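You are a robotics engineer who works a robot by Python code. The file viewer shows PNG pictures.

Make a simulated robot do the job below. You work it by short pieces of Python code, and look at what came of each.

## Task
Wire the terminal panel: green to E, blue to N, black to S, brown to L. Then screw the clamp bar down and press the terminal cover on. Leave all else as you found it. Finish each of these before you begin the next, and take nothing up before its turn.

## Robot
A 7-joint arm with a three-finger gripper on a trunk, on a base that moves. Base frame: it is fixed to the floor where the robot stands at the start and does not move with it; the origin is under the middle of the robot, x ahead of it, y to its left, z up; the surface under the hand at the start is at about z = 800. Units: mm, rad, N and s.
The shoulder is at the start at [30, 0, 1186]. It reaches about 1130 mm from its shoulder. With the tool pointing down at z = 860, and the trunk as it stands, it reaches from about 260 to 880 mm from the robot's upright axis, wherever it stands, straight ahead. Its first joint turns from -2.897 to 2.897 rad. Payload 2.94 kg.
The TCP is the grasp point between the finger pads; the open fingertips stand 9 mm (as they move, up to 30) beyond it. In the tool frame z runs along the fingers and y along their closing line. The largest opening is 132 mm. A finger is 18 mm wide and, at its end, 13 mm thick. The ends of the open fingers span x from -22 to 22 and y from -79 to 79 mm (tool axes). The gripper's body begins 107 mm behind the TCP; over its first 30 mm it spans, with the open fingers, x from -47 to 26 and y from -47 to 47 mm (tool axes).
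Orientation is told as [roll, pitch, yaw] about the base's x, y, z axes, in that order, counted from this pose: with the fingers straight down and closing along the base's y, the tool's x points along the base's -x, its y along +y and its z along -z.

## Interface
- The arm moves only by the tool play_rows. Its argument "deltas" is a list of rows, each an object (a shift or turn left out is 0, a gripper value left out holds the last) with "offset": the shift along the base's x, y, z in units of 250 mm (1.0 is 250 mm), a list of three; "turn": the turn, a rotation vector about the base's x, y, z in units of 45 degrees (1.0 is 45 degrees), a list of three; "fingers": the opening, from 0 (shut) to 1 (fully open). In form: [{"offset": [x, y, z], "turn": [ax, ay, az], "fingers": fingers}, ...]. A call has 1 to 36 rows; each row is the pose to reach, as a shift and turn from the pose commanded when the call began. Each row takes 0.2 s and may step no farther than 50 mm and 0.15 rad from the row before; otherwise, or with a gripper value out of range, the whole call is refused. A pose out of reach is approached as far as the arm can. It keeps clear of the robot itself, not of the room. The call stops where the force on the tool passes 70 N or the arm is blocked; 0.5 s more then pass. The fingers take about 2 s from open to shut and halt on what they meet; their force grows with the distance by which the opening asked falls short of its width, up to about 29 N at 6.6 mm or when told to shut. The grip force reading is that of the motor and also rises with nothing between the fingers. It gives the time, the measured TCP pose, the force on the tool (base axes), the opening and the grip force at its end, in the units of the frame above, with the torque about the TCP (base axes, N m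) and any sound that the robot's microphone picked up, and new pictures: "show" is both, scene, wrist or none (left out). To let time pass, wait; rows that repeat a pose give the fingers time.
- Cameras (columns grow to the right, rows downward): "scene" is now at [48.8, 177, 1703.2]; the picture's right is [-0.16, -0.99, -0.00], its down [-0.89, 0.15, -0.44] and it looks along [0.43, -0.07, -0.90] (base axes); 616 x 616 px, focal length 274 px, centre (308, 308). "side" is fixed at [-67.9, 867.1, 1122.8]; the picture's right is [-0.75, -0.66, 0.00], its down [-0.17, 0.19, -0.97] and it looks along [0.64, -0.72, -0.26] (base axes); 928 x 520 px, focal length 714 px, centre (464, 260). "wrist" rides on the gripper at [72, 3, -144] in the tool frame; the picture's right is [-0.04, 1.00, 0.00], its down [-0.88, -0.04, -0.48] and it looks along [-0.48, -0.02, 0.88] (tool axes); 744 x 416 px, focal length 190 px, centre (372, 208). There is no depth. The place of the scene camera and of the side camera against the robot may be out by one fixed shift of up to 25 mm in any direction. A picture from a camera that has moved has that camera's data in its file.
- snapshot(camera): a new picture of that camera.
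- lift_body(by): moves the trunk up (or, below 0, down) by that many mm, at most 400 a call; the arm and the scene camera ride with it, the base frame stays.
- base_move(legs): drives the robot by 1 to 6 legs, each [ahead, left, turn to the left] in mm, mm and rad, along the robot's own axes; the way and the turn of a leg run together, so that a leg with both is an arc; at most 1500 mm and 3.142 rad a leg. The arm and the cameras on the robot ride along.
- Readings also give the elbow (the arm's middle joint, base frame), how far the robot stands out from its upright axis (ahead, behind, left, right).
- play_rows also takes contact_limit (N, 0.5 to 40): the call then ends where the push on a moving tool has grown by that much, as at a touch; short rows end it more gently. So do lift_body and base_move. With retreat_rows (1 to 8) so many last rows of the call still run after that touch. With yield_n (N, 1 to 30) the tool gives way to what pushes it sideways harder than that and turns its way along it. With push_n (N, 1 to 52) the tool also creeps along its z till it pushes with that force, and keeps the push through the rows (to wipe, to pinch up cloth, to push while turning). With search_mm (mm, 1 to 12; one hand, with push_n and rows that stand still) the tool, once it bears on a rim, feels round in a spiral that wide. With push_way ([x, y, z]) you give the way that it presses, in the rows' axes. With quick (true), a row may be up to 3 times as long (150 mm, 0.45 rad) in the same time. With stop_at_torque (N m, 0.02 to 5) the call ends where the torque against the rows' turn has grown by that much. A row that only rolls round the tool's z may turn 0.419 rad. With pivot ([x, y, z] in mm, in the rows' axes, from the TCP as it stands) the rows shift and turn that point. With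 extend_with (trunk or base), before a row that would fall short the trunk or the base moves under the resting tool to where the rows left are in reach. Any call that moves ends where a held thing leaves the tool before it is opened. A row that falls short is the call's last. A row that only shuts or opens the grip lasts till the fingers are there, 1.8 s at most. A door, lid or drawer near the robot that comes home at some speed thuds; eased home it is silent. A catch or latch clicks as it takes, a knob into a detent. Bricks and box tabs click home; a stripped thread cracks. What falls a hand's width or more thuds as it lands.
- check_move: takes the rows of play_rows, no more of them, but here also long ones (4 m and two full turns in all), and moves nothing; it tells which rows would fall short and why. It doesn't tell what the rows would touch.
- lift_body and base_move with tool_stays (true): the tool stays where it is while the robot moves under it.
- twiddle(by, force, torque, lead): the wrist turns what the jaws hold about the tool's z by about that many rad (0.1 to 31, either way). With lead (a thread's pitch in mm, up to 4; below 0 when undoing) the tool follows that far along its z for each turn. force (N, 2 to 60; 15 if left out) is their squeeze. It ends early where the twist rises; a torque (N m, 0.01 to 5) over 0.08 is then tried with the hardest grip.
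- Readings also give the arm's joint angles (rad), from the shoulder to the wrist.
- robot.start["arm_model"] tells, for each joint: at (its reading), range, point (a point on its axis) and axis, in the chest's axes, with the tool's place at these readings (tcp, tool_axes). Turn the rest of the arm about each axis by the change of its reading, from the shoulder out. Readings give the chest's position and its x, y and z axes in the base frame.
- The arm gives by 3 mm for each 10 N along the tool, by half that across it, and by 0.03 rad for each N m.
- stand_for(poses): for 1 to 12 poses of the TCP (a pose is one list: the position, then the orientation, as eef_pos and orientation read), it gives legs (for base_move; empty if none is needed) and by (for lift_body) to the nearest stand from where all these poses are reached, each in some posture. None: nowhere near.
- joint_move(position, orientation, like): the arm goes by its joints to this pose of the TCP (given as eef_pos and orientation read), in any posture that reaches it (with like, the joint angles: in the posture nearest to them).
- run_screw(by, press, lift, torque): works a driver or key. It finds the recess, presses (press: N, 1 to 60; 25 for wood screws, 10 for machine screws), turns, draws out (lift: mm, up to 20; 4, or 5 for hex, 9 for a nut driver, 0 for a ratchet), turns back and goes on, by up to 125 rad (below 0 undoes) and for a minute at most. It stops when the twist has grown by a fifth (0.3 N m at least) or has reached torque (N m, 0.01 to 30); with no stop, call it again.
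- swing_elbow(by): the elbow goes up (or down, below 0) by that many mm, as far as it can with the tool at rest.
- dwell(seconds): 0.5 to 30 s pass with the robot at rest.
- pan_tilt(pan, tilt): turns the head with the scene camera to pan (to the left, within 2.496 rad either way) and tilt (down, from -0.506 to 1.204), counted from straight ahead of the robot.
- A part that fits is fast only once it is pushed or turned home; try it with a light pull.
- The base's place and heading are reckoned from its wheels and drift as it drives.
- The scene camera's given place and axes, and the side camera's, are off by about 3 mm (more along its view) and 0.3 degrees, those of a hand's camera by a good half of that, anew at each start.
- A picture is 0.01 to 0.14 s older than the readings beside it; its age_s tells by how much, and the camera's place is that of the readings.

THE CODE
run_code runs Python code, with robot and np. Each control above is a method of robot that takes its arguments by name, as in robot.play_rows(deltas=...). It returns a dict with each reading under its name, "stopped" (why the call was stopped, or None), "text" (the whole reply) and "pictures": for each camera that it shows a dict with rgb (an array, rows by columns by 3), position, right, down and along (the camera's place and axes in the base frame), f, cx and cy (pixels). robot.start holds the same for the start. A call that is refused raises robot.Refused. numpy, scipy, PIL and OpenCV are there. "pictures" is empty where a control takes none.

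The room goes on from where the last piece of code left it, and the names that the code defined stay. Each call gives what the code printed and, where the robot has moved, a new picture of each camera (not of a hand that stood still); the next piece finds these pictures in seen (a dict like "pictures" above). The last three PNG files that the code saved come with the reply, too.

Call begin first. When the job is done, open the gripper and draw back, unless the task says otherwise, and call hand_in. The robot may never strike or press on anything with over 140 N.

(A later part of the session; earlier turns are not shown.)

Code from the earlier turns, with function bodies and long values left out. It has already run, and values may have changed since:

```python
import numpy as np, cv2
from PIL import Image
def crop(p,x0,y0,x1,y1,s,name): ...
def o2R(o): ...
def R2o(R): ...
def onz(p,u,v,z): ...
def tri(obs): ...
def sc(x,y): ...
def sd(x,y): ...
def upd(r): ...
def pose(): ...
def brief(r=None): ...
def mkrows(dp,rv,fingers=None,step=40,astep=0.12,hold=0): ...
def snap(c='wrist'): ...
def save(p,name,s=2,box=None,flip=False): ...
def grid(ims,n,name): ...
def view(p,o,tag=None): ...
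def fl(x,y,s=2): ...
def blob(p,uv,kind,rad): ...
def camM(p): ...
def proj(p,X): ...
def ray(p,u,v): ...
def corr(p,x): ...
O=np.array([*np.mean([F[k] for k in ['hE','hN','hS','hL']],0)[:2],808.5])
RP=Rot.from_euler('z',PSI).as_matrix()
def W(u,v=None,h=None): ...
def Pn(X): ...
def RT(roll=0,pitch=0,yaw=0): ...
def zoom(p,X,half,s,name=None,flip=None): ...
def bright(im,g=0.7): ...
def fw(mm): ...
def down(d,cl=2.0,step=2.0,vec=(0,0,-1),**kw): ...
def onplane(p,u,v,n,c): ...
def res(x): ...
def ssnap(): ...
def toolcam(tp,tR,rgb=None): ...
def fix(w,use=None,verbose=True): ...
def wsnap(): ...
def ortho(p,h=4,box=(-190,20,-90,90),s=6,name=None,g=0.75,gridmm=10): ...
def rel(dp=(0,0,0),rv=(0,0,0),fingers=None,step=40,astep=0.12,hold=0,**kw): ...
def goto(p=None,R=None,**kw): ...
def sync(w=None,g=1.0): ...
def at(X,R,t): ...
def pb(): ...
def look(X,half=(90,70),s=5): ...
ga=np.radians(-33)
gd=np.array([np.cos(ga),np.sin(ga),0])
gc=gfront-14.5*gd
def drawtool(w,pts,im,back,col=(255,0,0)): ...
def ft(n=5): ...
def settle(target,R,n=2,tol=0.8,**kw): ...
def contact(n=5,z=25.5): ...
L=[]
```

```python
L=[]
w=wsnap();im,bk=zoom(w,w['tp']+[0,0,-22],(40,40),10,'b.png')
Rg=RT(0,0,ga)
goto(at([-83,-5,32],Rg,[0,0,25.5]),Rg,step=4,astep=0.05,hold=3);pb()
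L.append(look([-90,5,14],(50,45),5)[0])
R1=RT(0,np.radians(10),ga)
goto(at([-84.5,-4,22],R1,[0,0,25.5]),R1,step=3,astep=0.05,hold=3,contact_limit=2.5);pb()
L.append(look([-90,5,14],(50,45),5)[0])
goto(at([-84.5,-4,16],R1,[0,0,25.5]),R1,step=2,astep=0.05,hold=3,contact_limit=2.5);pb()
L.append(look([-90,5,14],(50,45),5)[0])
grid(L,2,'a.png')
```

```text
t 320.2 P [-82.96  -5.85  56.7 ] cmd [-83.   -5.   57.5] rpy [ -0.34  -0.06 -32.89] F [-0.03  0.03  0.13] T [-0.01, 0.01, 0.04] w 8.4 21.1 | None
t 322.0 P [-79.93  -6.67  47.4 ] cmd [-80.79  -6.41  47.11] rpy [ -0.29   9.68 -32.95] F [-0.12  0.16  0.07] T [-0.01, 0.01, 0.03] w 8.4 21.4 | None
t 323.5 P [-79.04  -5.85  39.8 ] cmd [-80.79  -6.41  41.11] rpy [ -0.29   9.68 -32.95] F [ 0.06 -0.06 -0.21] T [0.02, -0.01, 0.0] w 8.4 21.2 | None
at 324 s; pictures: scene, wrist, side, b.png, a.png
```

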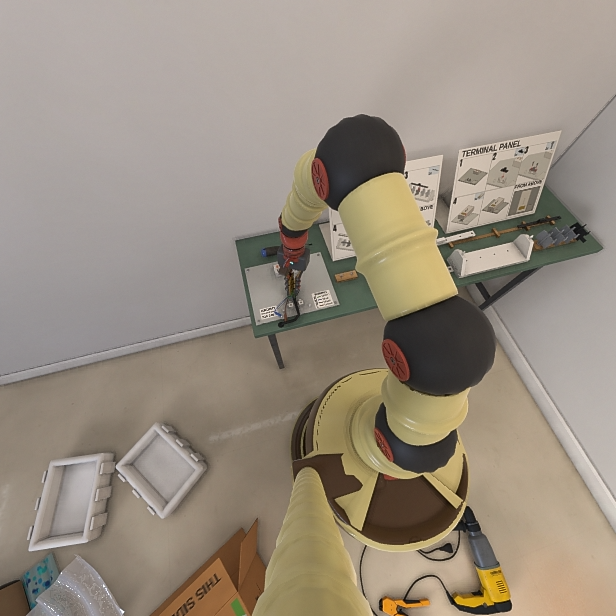

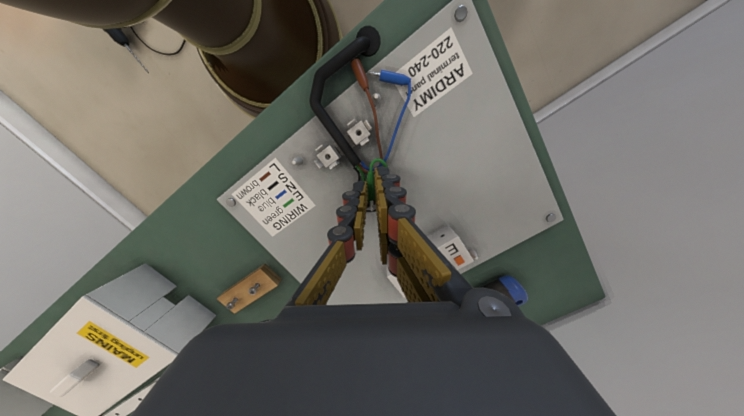

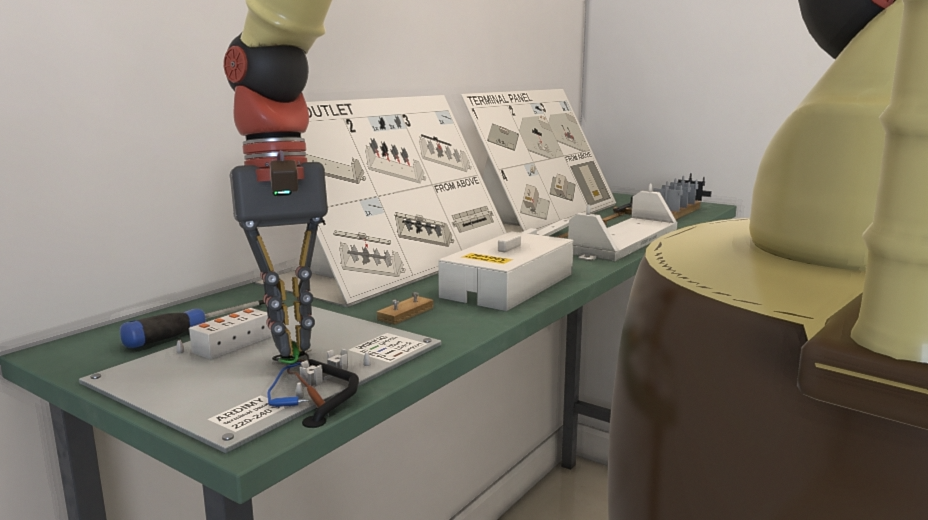

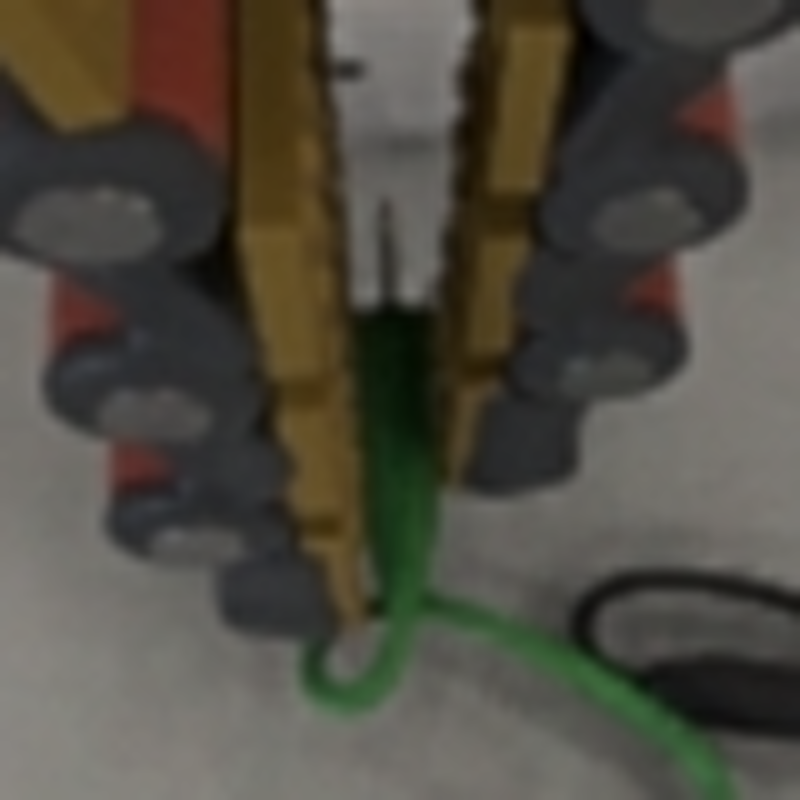

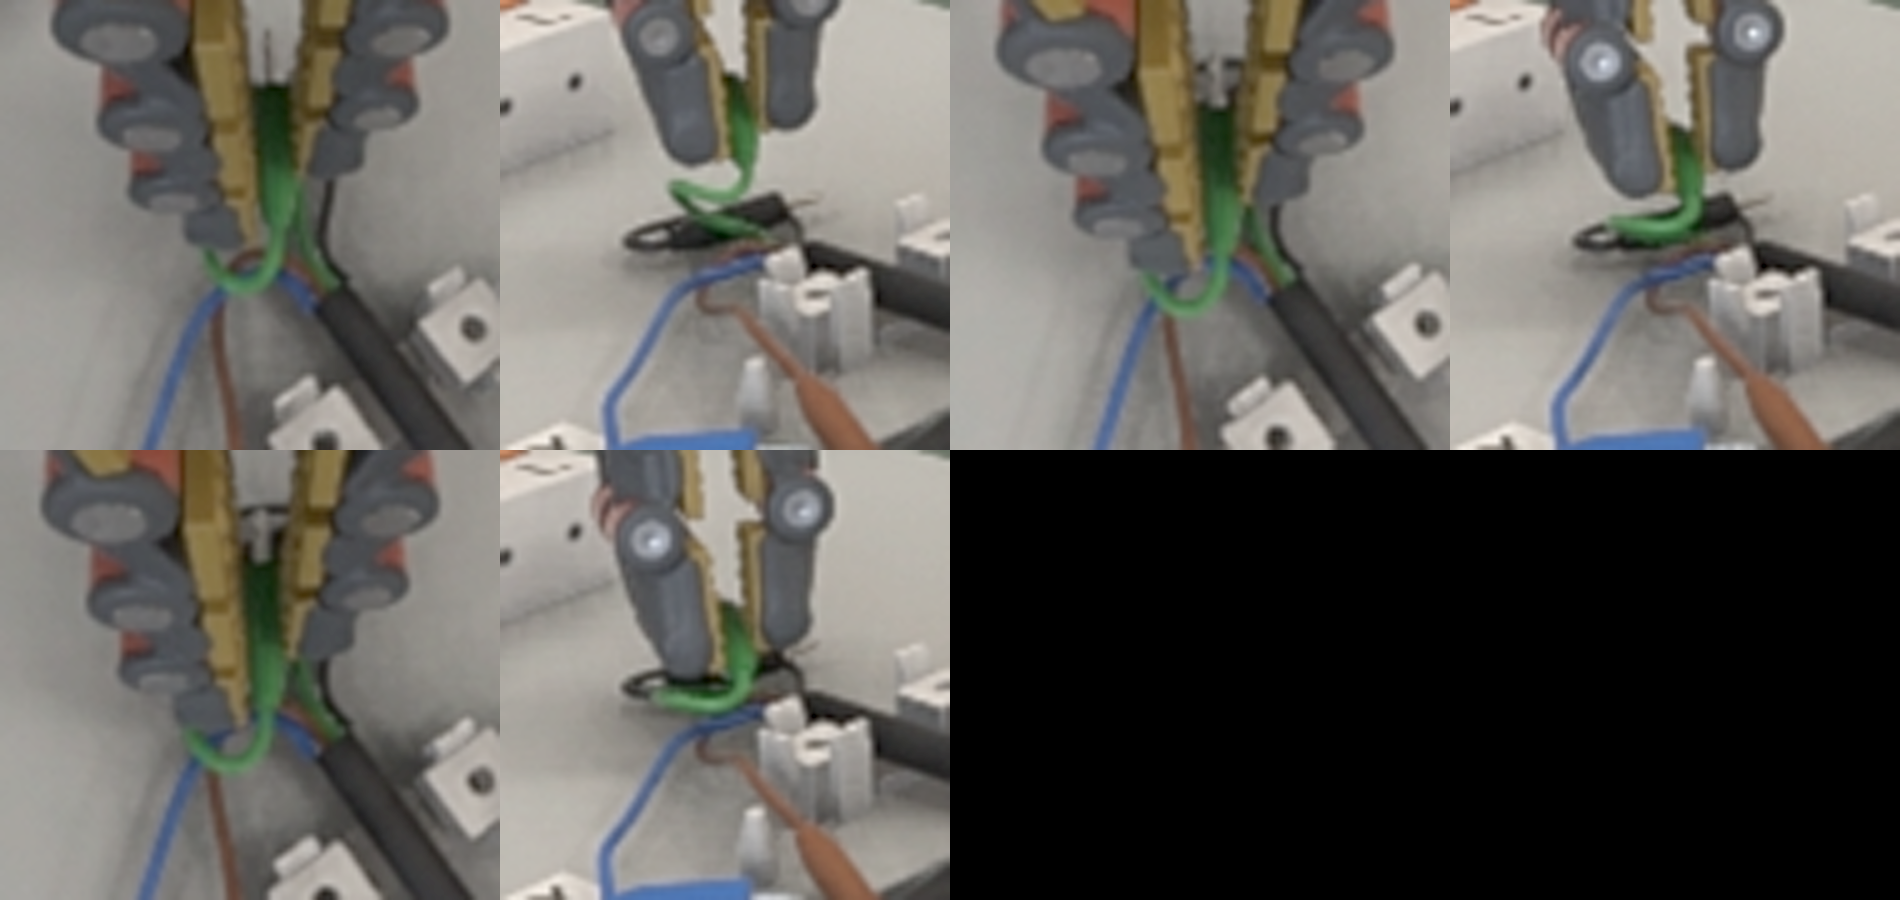

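```python
L=[]
rel(fingers=fw(14));pb()
for i in range(3):
    L.append(look([-90,5,14],(50,45),5)[0]);upd(robot.dwell(seconds=0.5))
rel((0,0,30),step=8)
L.append(look([-90,5,14],(50,45),5)[0])
grid(L,2,'a.png')
goto(W(-30,0,60),RT(0,0,0),fingers=1,hold=3)
w=fix(wsnap());s=ssnap();im=ortho(w,6,(-130,-50,-40,40),9);im2,bs=zoom(s,W(-90,5,8),(40,36),10);Image.fromarray(np.hstack([im,im2])).save('b.png')
```

```text
t 328.1 P [-79.13  -5.74  40.  ] cmd [-80.79  -6.41  41.11] rpy [ -0.34   9.8  -33.  ] F [ 0.18 -0.25 -0.32] T [0.01, -0.04, 0.0] w 14.5 0.0 | None
fix ['hE', 'hN', 'hS', 'hL', 'pL', 'pR'] d [-0.9   0.04 -0.27] [0.01 0.66 0.57] rms 0.68 tcp [-29.19   0.8   59.73]
at 335 s; pictures: scene, wrist, side, a.png, b.png
```

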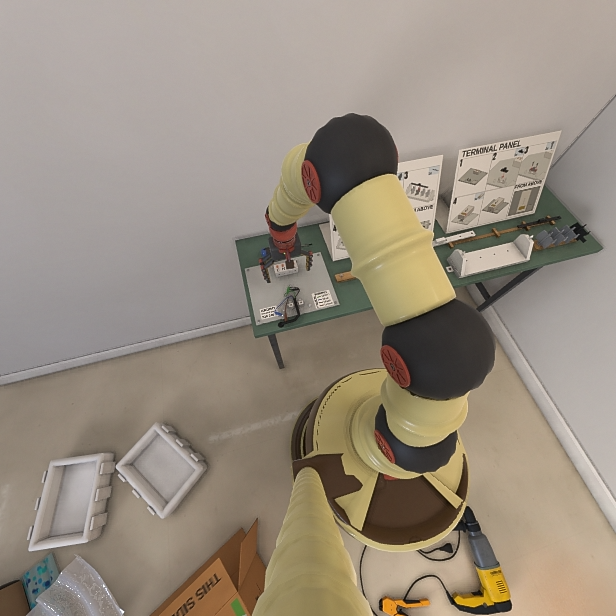

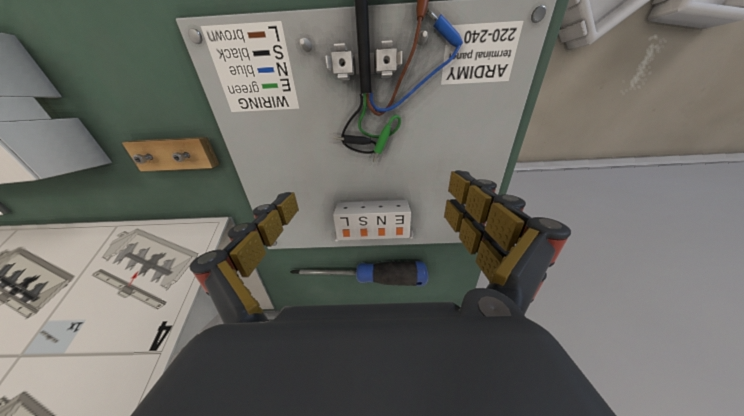

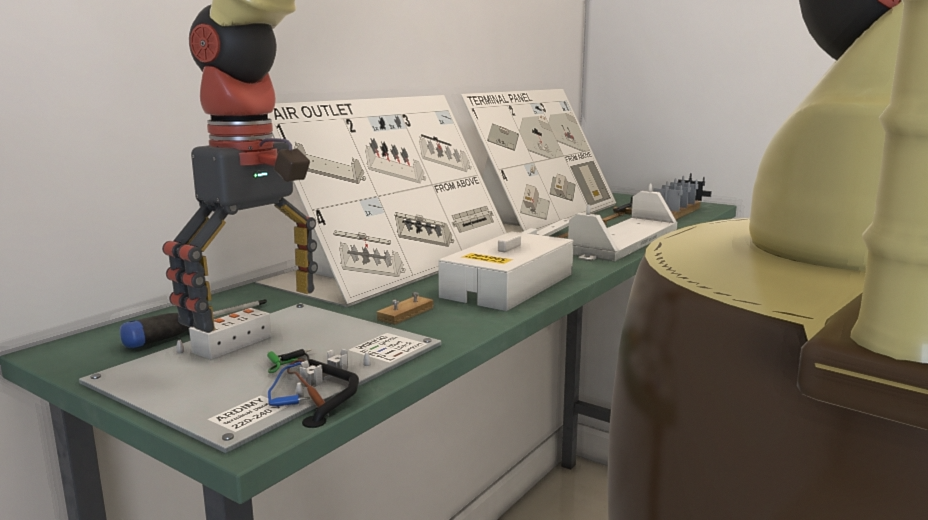

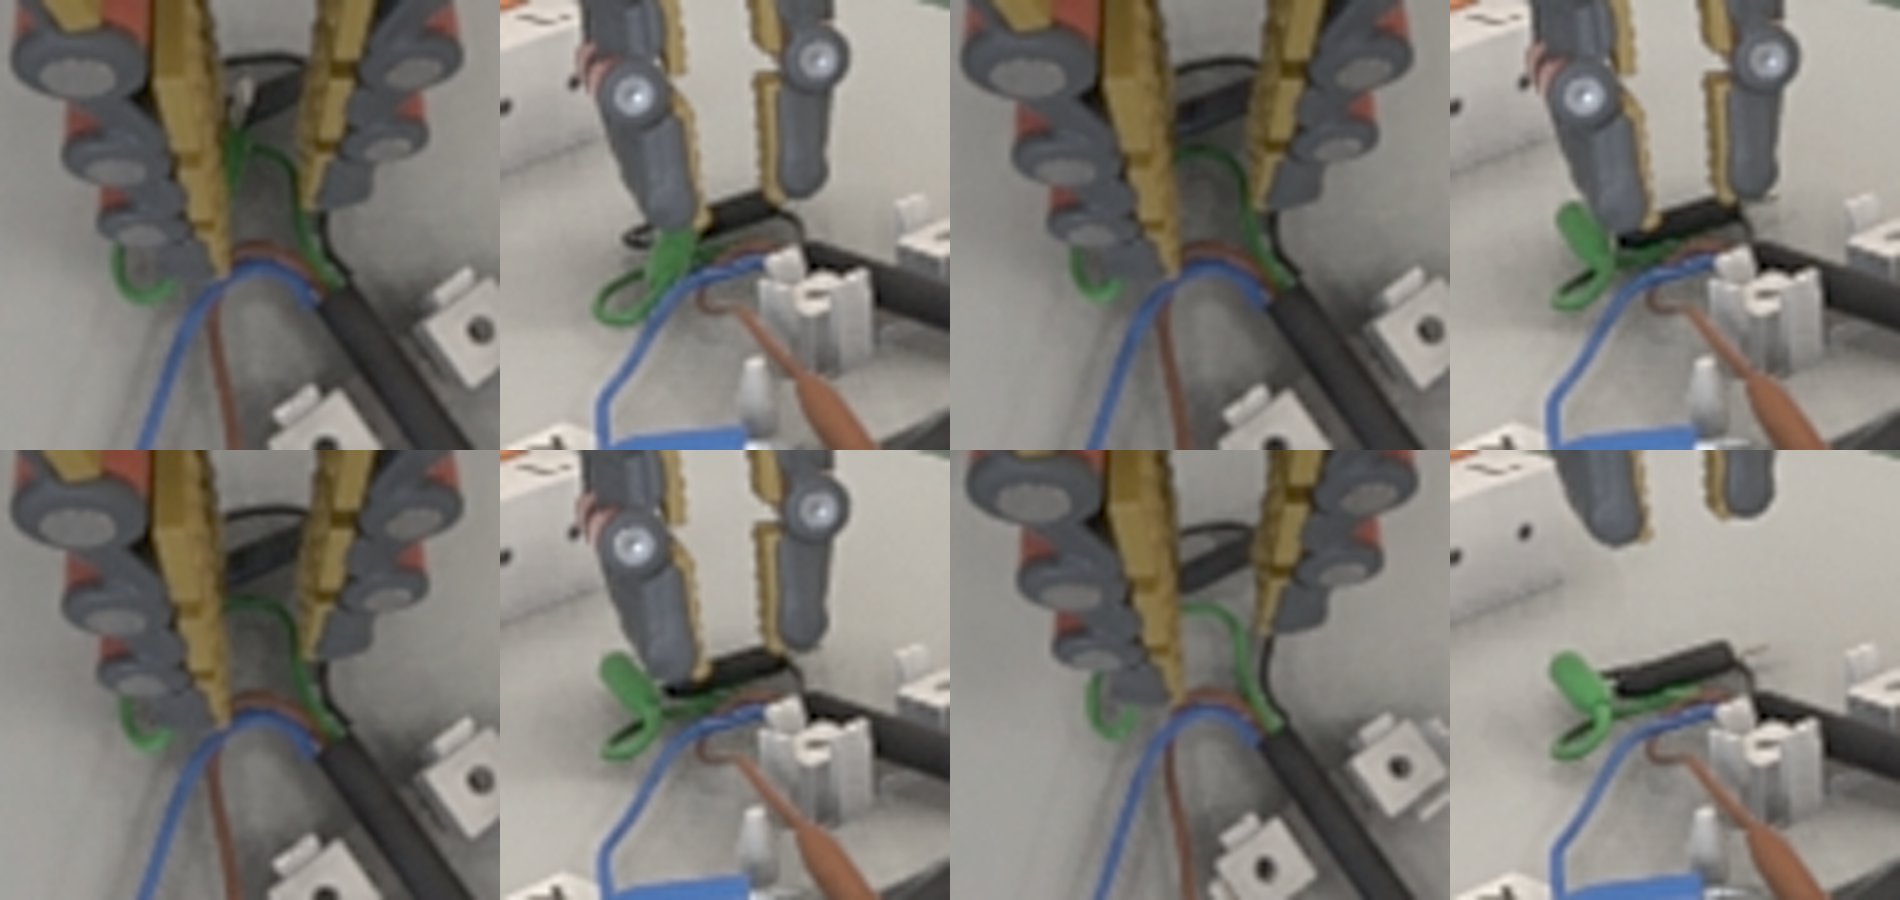

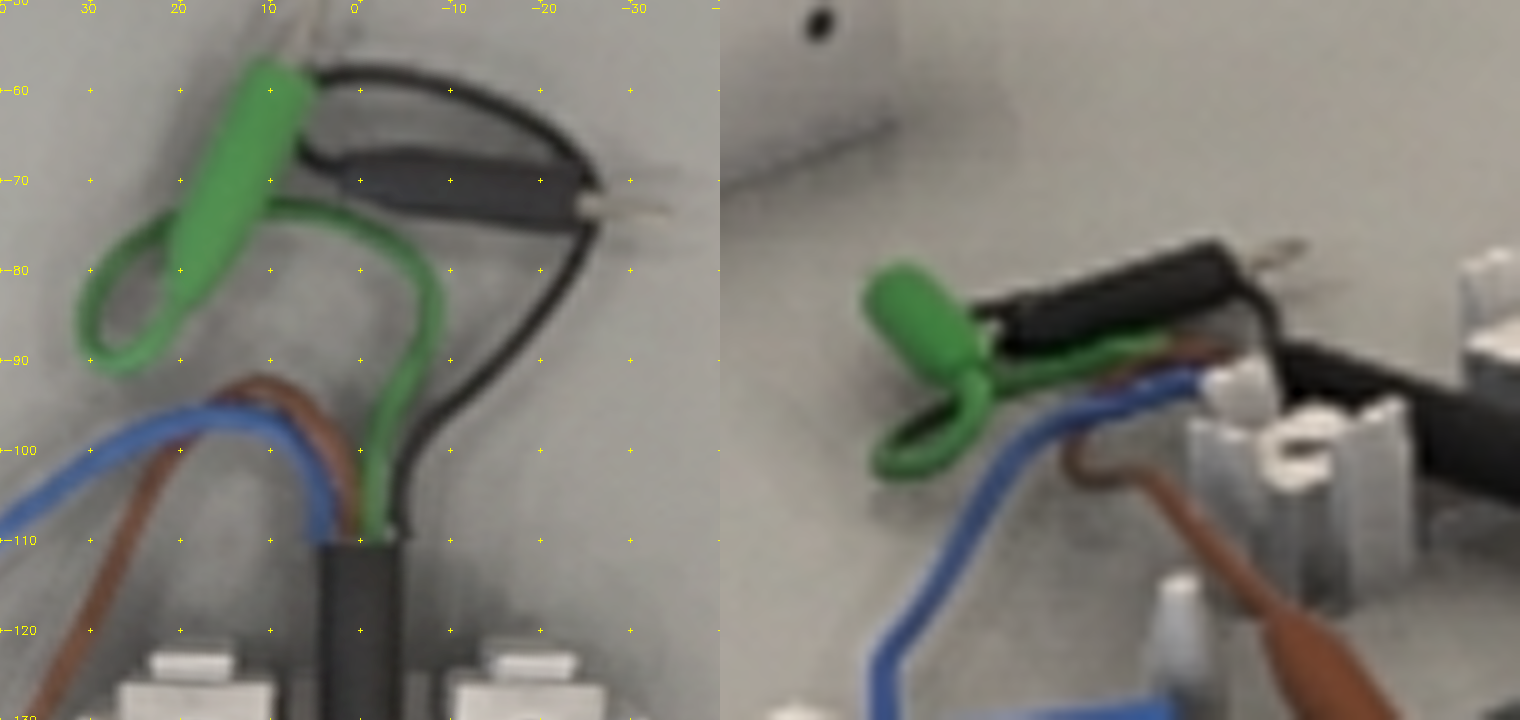

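```python
L=[]
for i in range(3):
    w=fix(wsnap(),verbose=False);L.append(ortho(w,6,(-100,-40,-20,40),9));upd(robot.dwell(seconds=1))
grid(L,3,'a.png')
ga=np.radians(-22);gd=np.array([np.cos(ga),np.sin(ga),0]);gfront=np.array([-58,8.3,0]);Rg=RT(0,0,ga)
gc=gfront-21.5*gd
goto(at(gc+[0,0,35],Rg,[0,0,25.7]),Rg,fingers=fw(14),hold=6)
settle(at(gc+[0,0,16],Rg,[0,0,25.7]),Rg,step=4,contact_limit=3);pb()
def marks(h=5,half=(50,50),s=8,name='b.png',X=None):
    w=fix(wsnap());c=w['tp']+w['tR']@[0,0,25];c[2]=O[2]+h
    im,bk=zoom(w,c,half,s);im=bright(im)
    drawtool(w,[c+w['tR']@[x,y,0] for x in(-22,-9,0,9,22) for y in(-6.5,0,6.5)],im,bk)
    sv=ssnap();im2,bs=zoom(sv,c+[0,0,6],(half[0],half[1]),s);Image.fromarray(np.hstack([im,im2])).save(name);return bk,bs
bk,bs=marks(6)
```

```text
t 346.5 P [-77.27  16.08  41.8 ] cmd [-78.03  15.32  43.22] rpy [ -0.4   -0.23 -22.29] F [ 0.51 -0.07  0.14] T [-0.02, -0.02, 0.0] w 14.3 0.0 | None
fix ['hS', 'hL', 'pL', 'pR'] d [-0.04  0.28  0.14] [0.04 0.18 0.72] rms 0.29 tcp [-77.31  16.36  41.94]
at 347 s; pictures: scene, wrist, side, a.png, b.png
```

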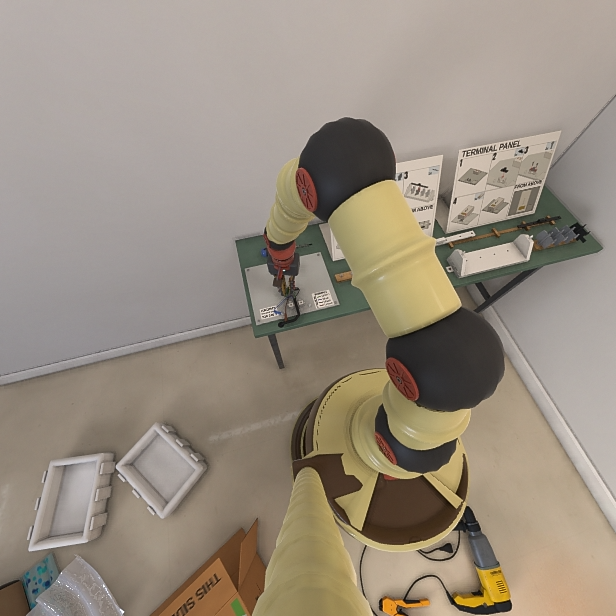

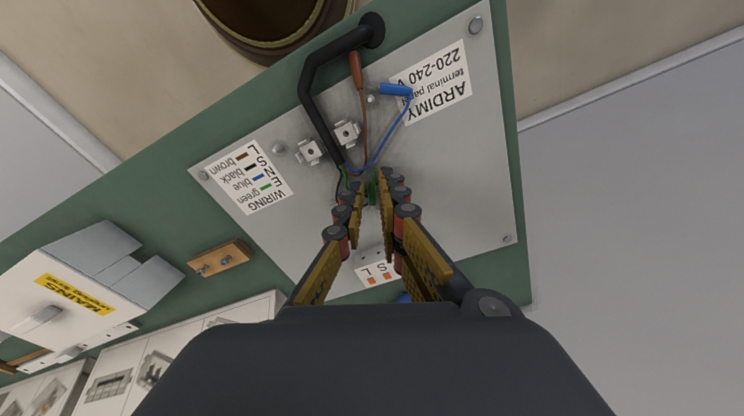

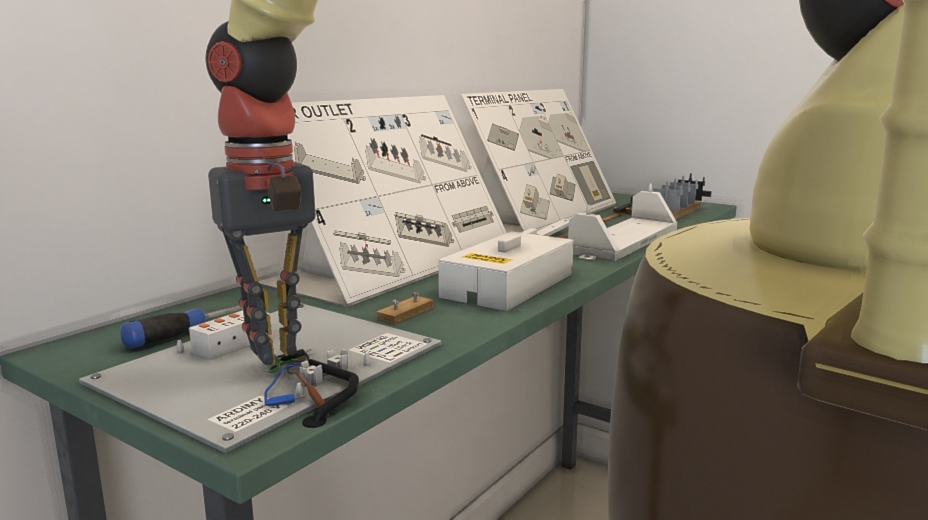

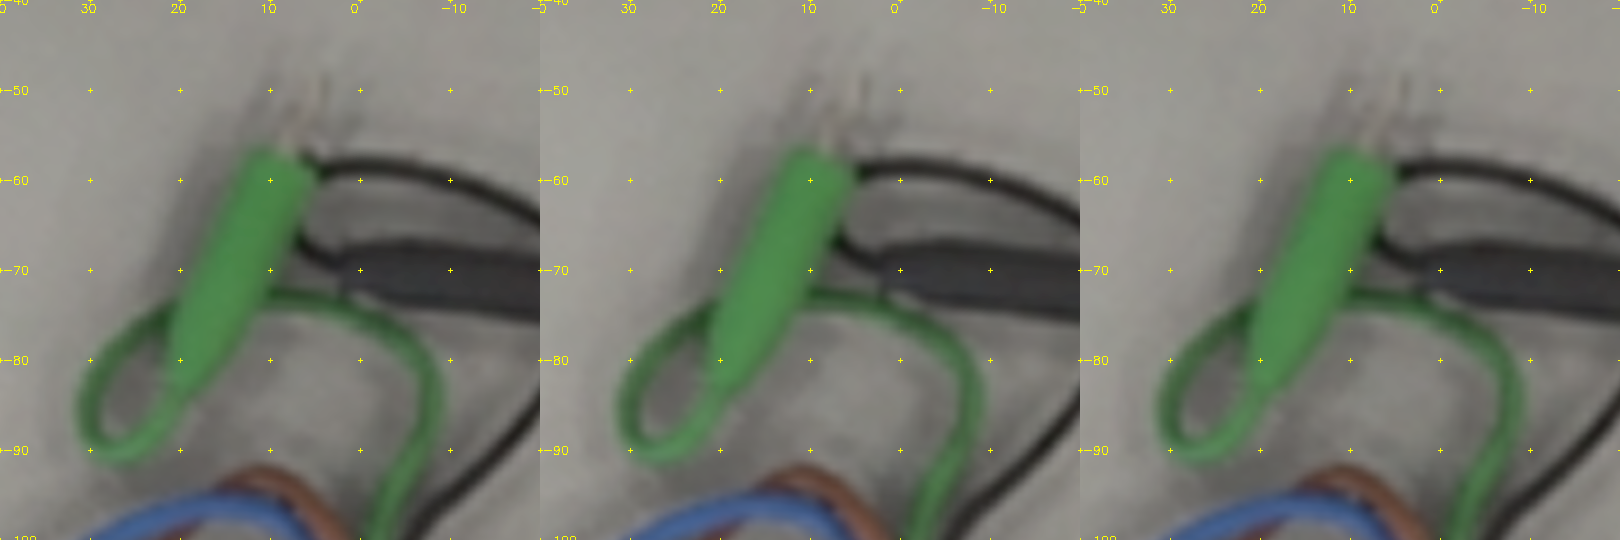

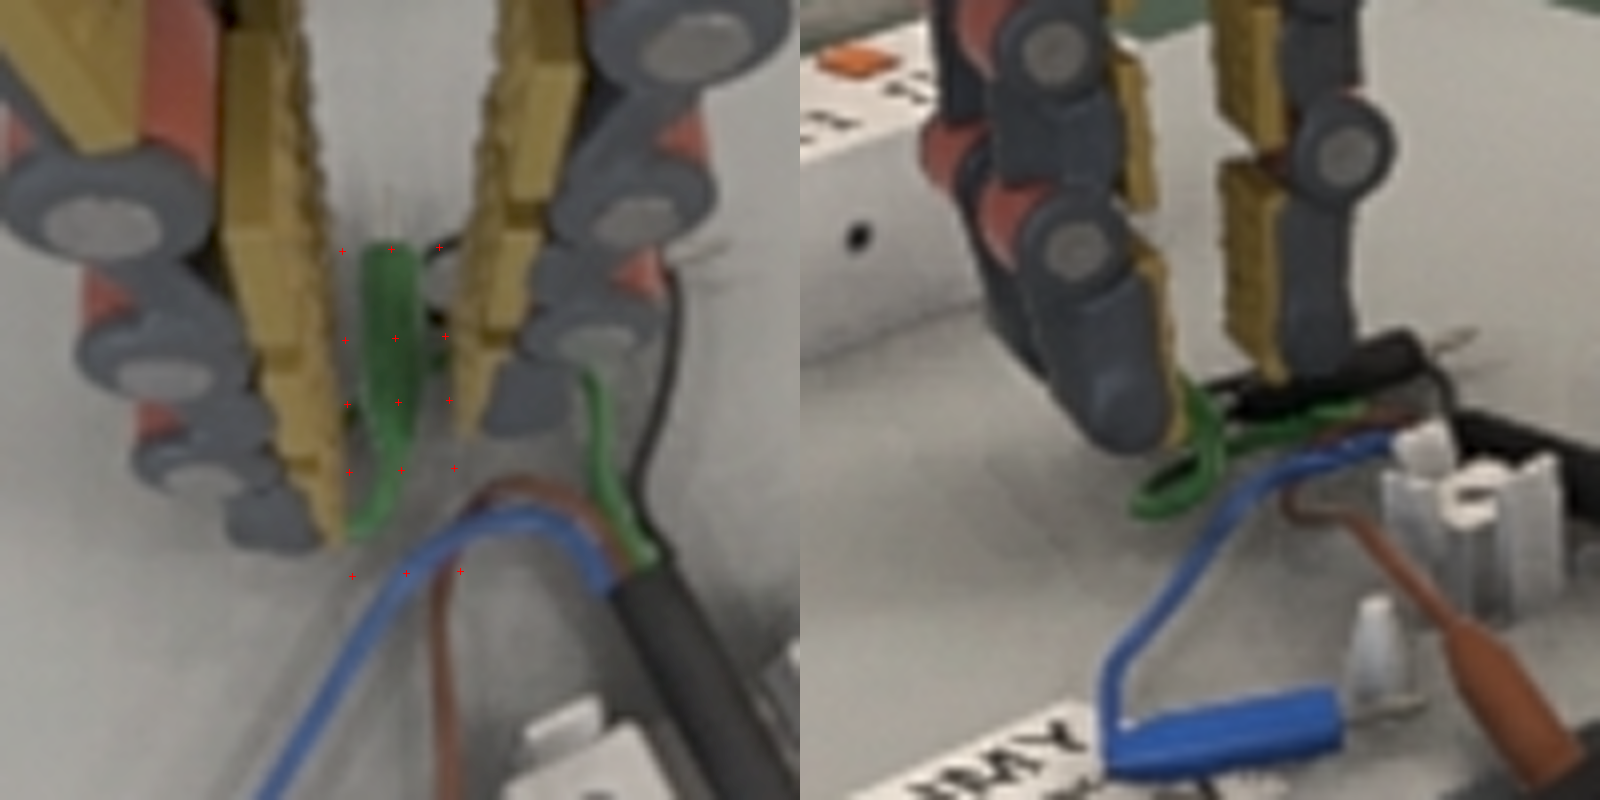

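```python
rel((0,0,-14),step=2,contact_limit=3,hold=2);pb()
bk,bs=marks(6,name='a.png')
```

```text
t 352.2 P [-77.6   16.82  28.  ] cmd [-78.03  15.32  29.22] rpy [ -0.4   -0.23 -22.29] F [0.22 0.36 0.4 ] T [0.01, 0.02, 0.01] w 14.3 0.0 | None
fix ['hS', 'hL', 'pL', 'pR'] d [-0.3   0.17  0.61] [-0.24  0.28  0.12] rms 0.45 tcp [-77.89  16.99  28.61]
at 352 s; pictures: scene, wrist, side, a.png
```

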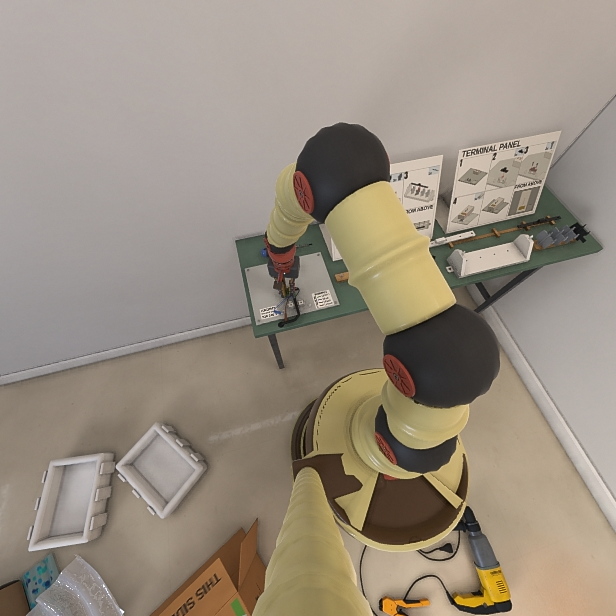

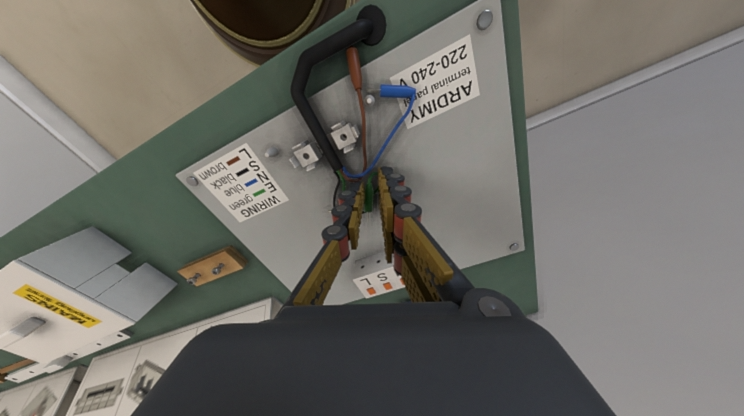

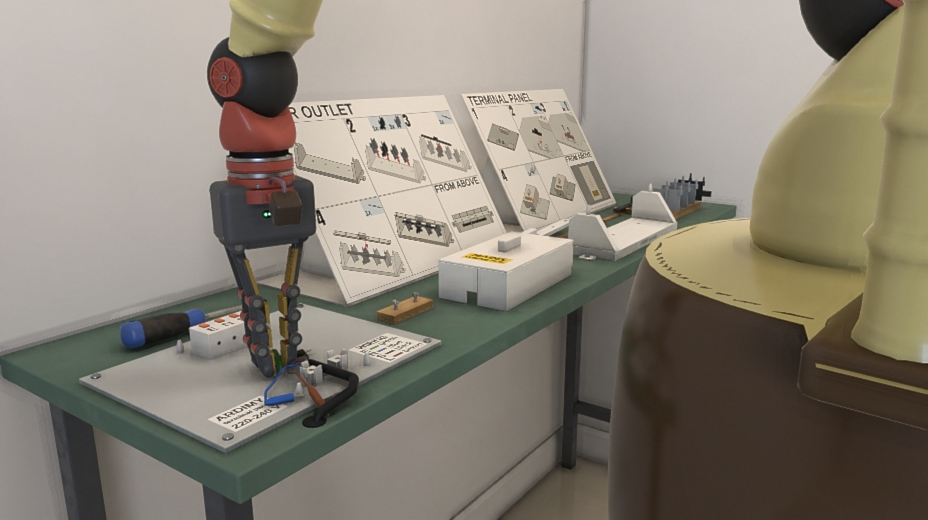

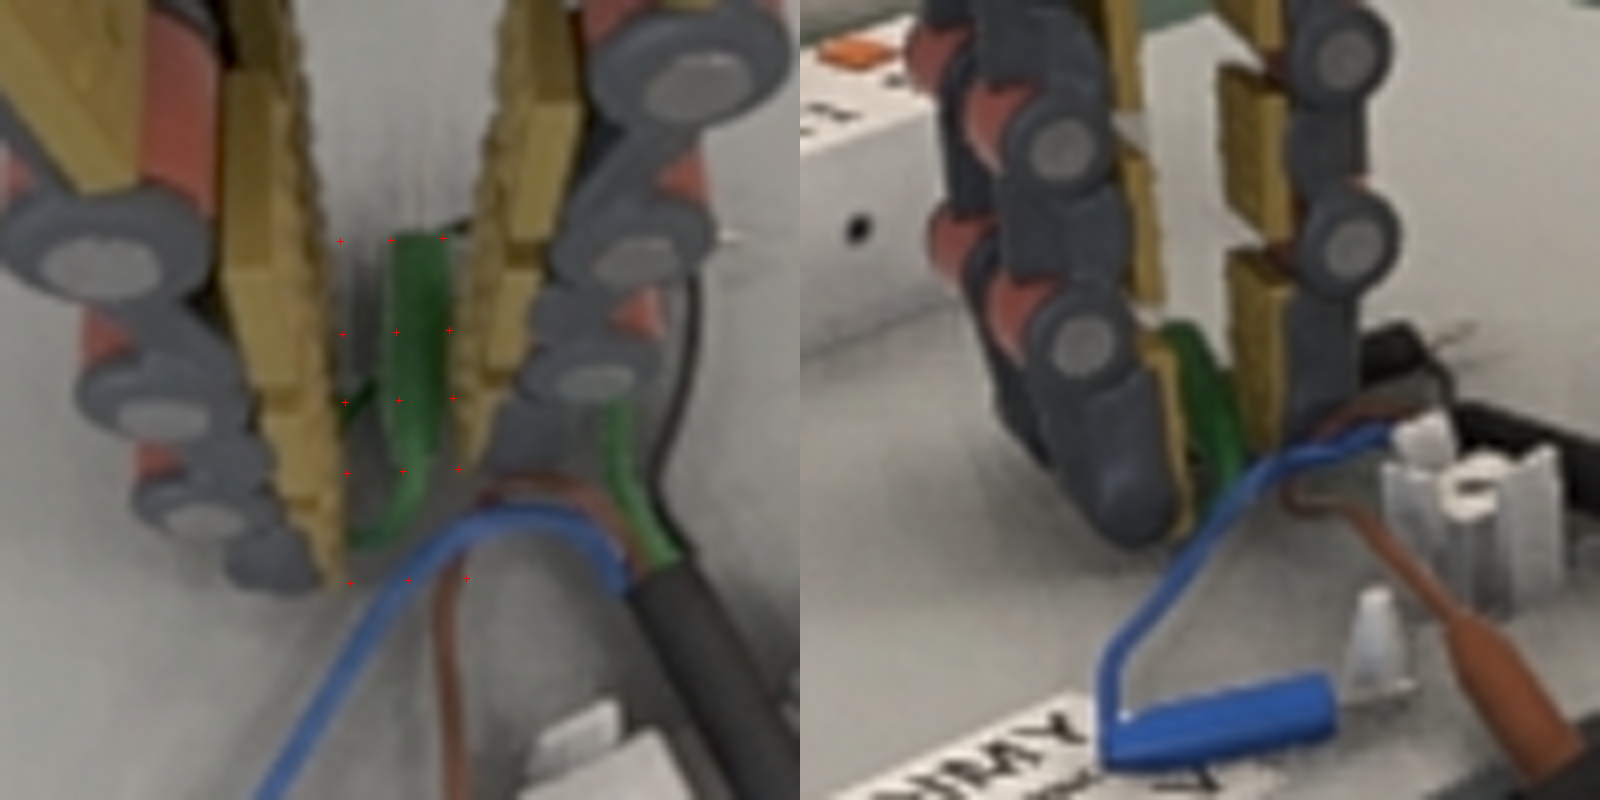

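```python
rel(RP@[-0.4,-1.0,-0.8],hold=1)
rel(fingers=0,hold=4);pb()
rel((0,0,20),step=4,hold=2);pb()
goto(W(-70,25,60),RT(0,0,np.radians(36)),step=5,astep=0.08,hold=3);pb()
def inhand(name='a.png',s=12):
    w=fix(wsnap());sv=ssnap();c=w['tp']+w['tR']@[-10,0,20]
    im,bk=zoom(w,c,(30,36),s);im=bright(im,.6);im2,bs=zoom(sv,c,(45,36),s)
    drawtool(sv,[w['tp']+w['tR']@[x,4,25] for x in(-22,-4,4,22)],im2,bs)
    Image.fromarray(np.hstack([im,im2])).save(name);return w,bk,lambda x,y:bs(x-im.shape[1],y)
def totool(w,X): return w['tR'].T@(np.array(X)-w['tp'])
def ontool(w,obs,y=0):
    n=w['tR'][:,1];return totool(w,onplane(*obs,n,w['tp']@n+y))
w,bk,bs=inhand()
```

```text
t 358.7 P [-77.53  15.5   27.2 ] cmd [-78.43  14.32  28.42] rpy [ -0.46  -0.29 -22.35] F [0.36 0.04 0.93] T [0.0, -0.01, 0.02] w 7.9 29.0 | None
t 360.2 P [-77.11  15.66  48.3 ] cmd [-78.43  14.32  48.42] rpy [ -0.46  -0.29 -22.35] F [ 0.05 -0.55  0.36] T [-0.03, 0.01, 0.01] w 7.9 29.1 | None
t 363.5 P [-67.84  25.66  59.6 ] cmd [-70.  25.  60.] rpy [-0.23  0.11 36.1 ] F [ 0.1  -0.05 -0.34] T [0.01, 0.02, 0.0] w 7.9 29.2 | None
fix ['hN', 'hS', 'hL', 'pL', 'pR'] d [-0.52  0.1  -0.06] [ 0.14  0.97 -0.16] rms 0.7 tcp [-68.36  25.76  59.54]
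at 364 s; pictures: scene, wrist, side, a.png
```

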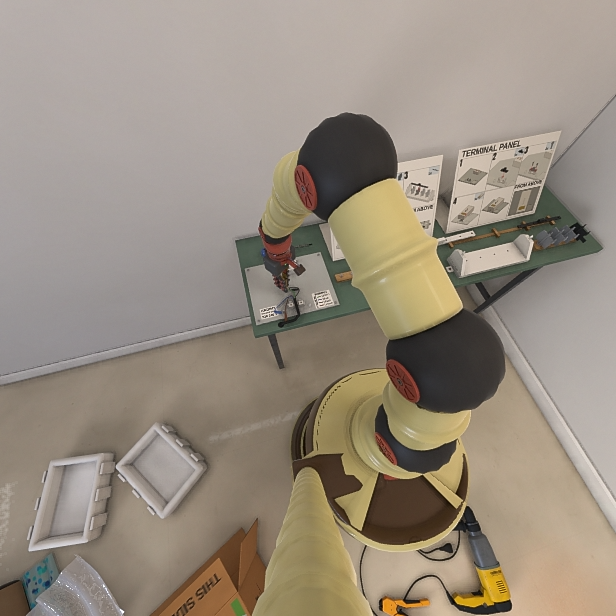

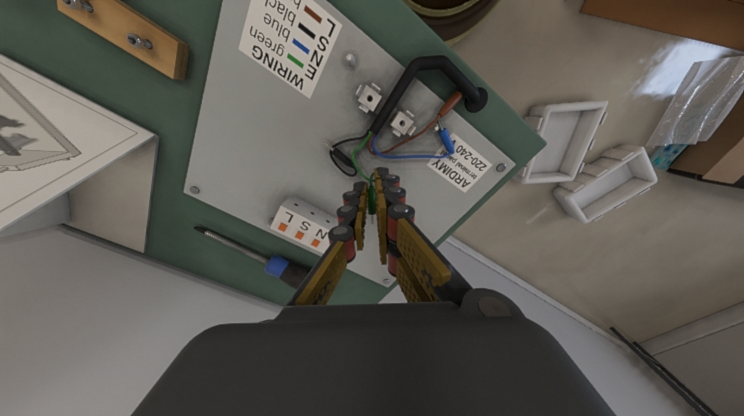

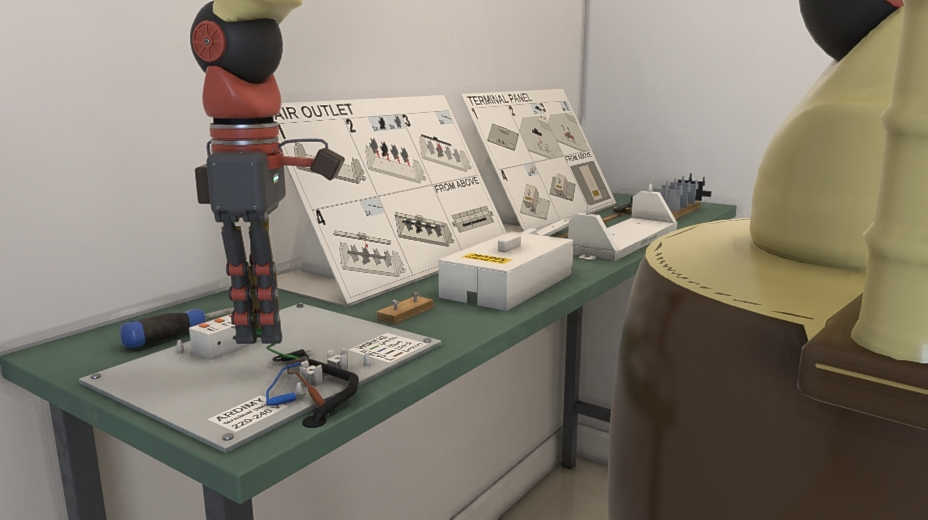

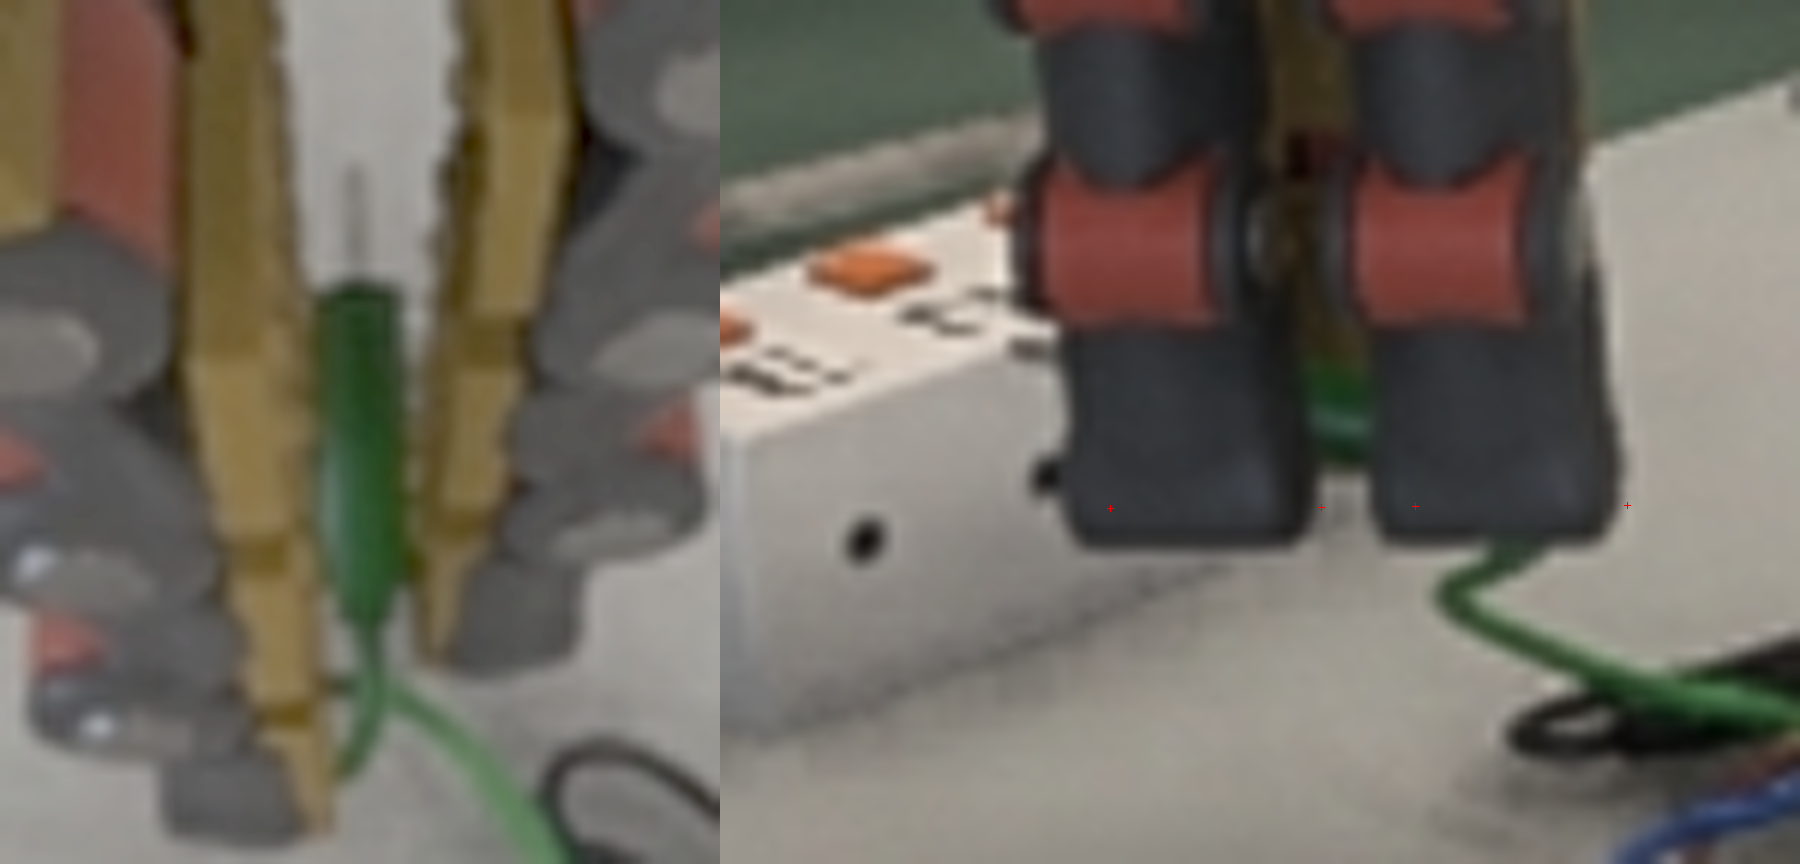

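```python
goto(W(-65,15,65),RT(0,0,np.radians(-50)),step=5,astep=0.1)
goto(W(-65,15,65),RT(0,0,np.radians(-138)),step=5,astep=0.1,hold=3);pb()
w,bk,bs=inhand()
```

```text
t 374.9 P [-63.84  14.69  65.4 ] cmd [-65.  15.  65.] rpy [   0.     -0.34 -137.92] F [ 0.2  -0.08 -0.19] T [0.0, 0.03, 0.0] w 7.9 28.2 | None
fix ['bN', 'bL', 'pL'] d [ 0.17  1.24 -0.59] [-0.07 -0.32  0.98] rms 0.66 tcp [-63.67  15.93  64.81]
at 375 s; pictures: scene, wrist, side, a.png
```

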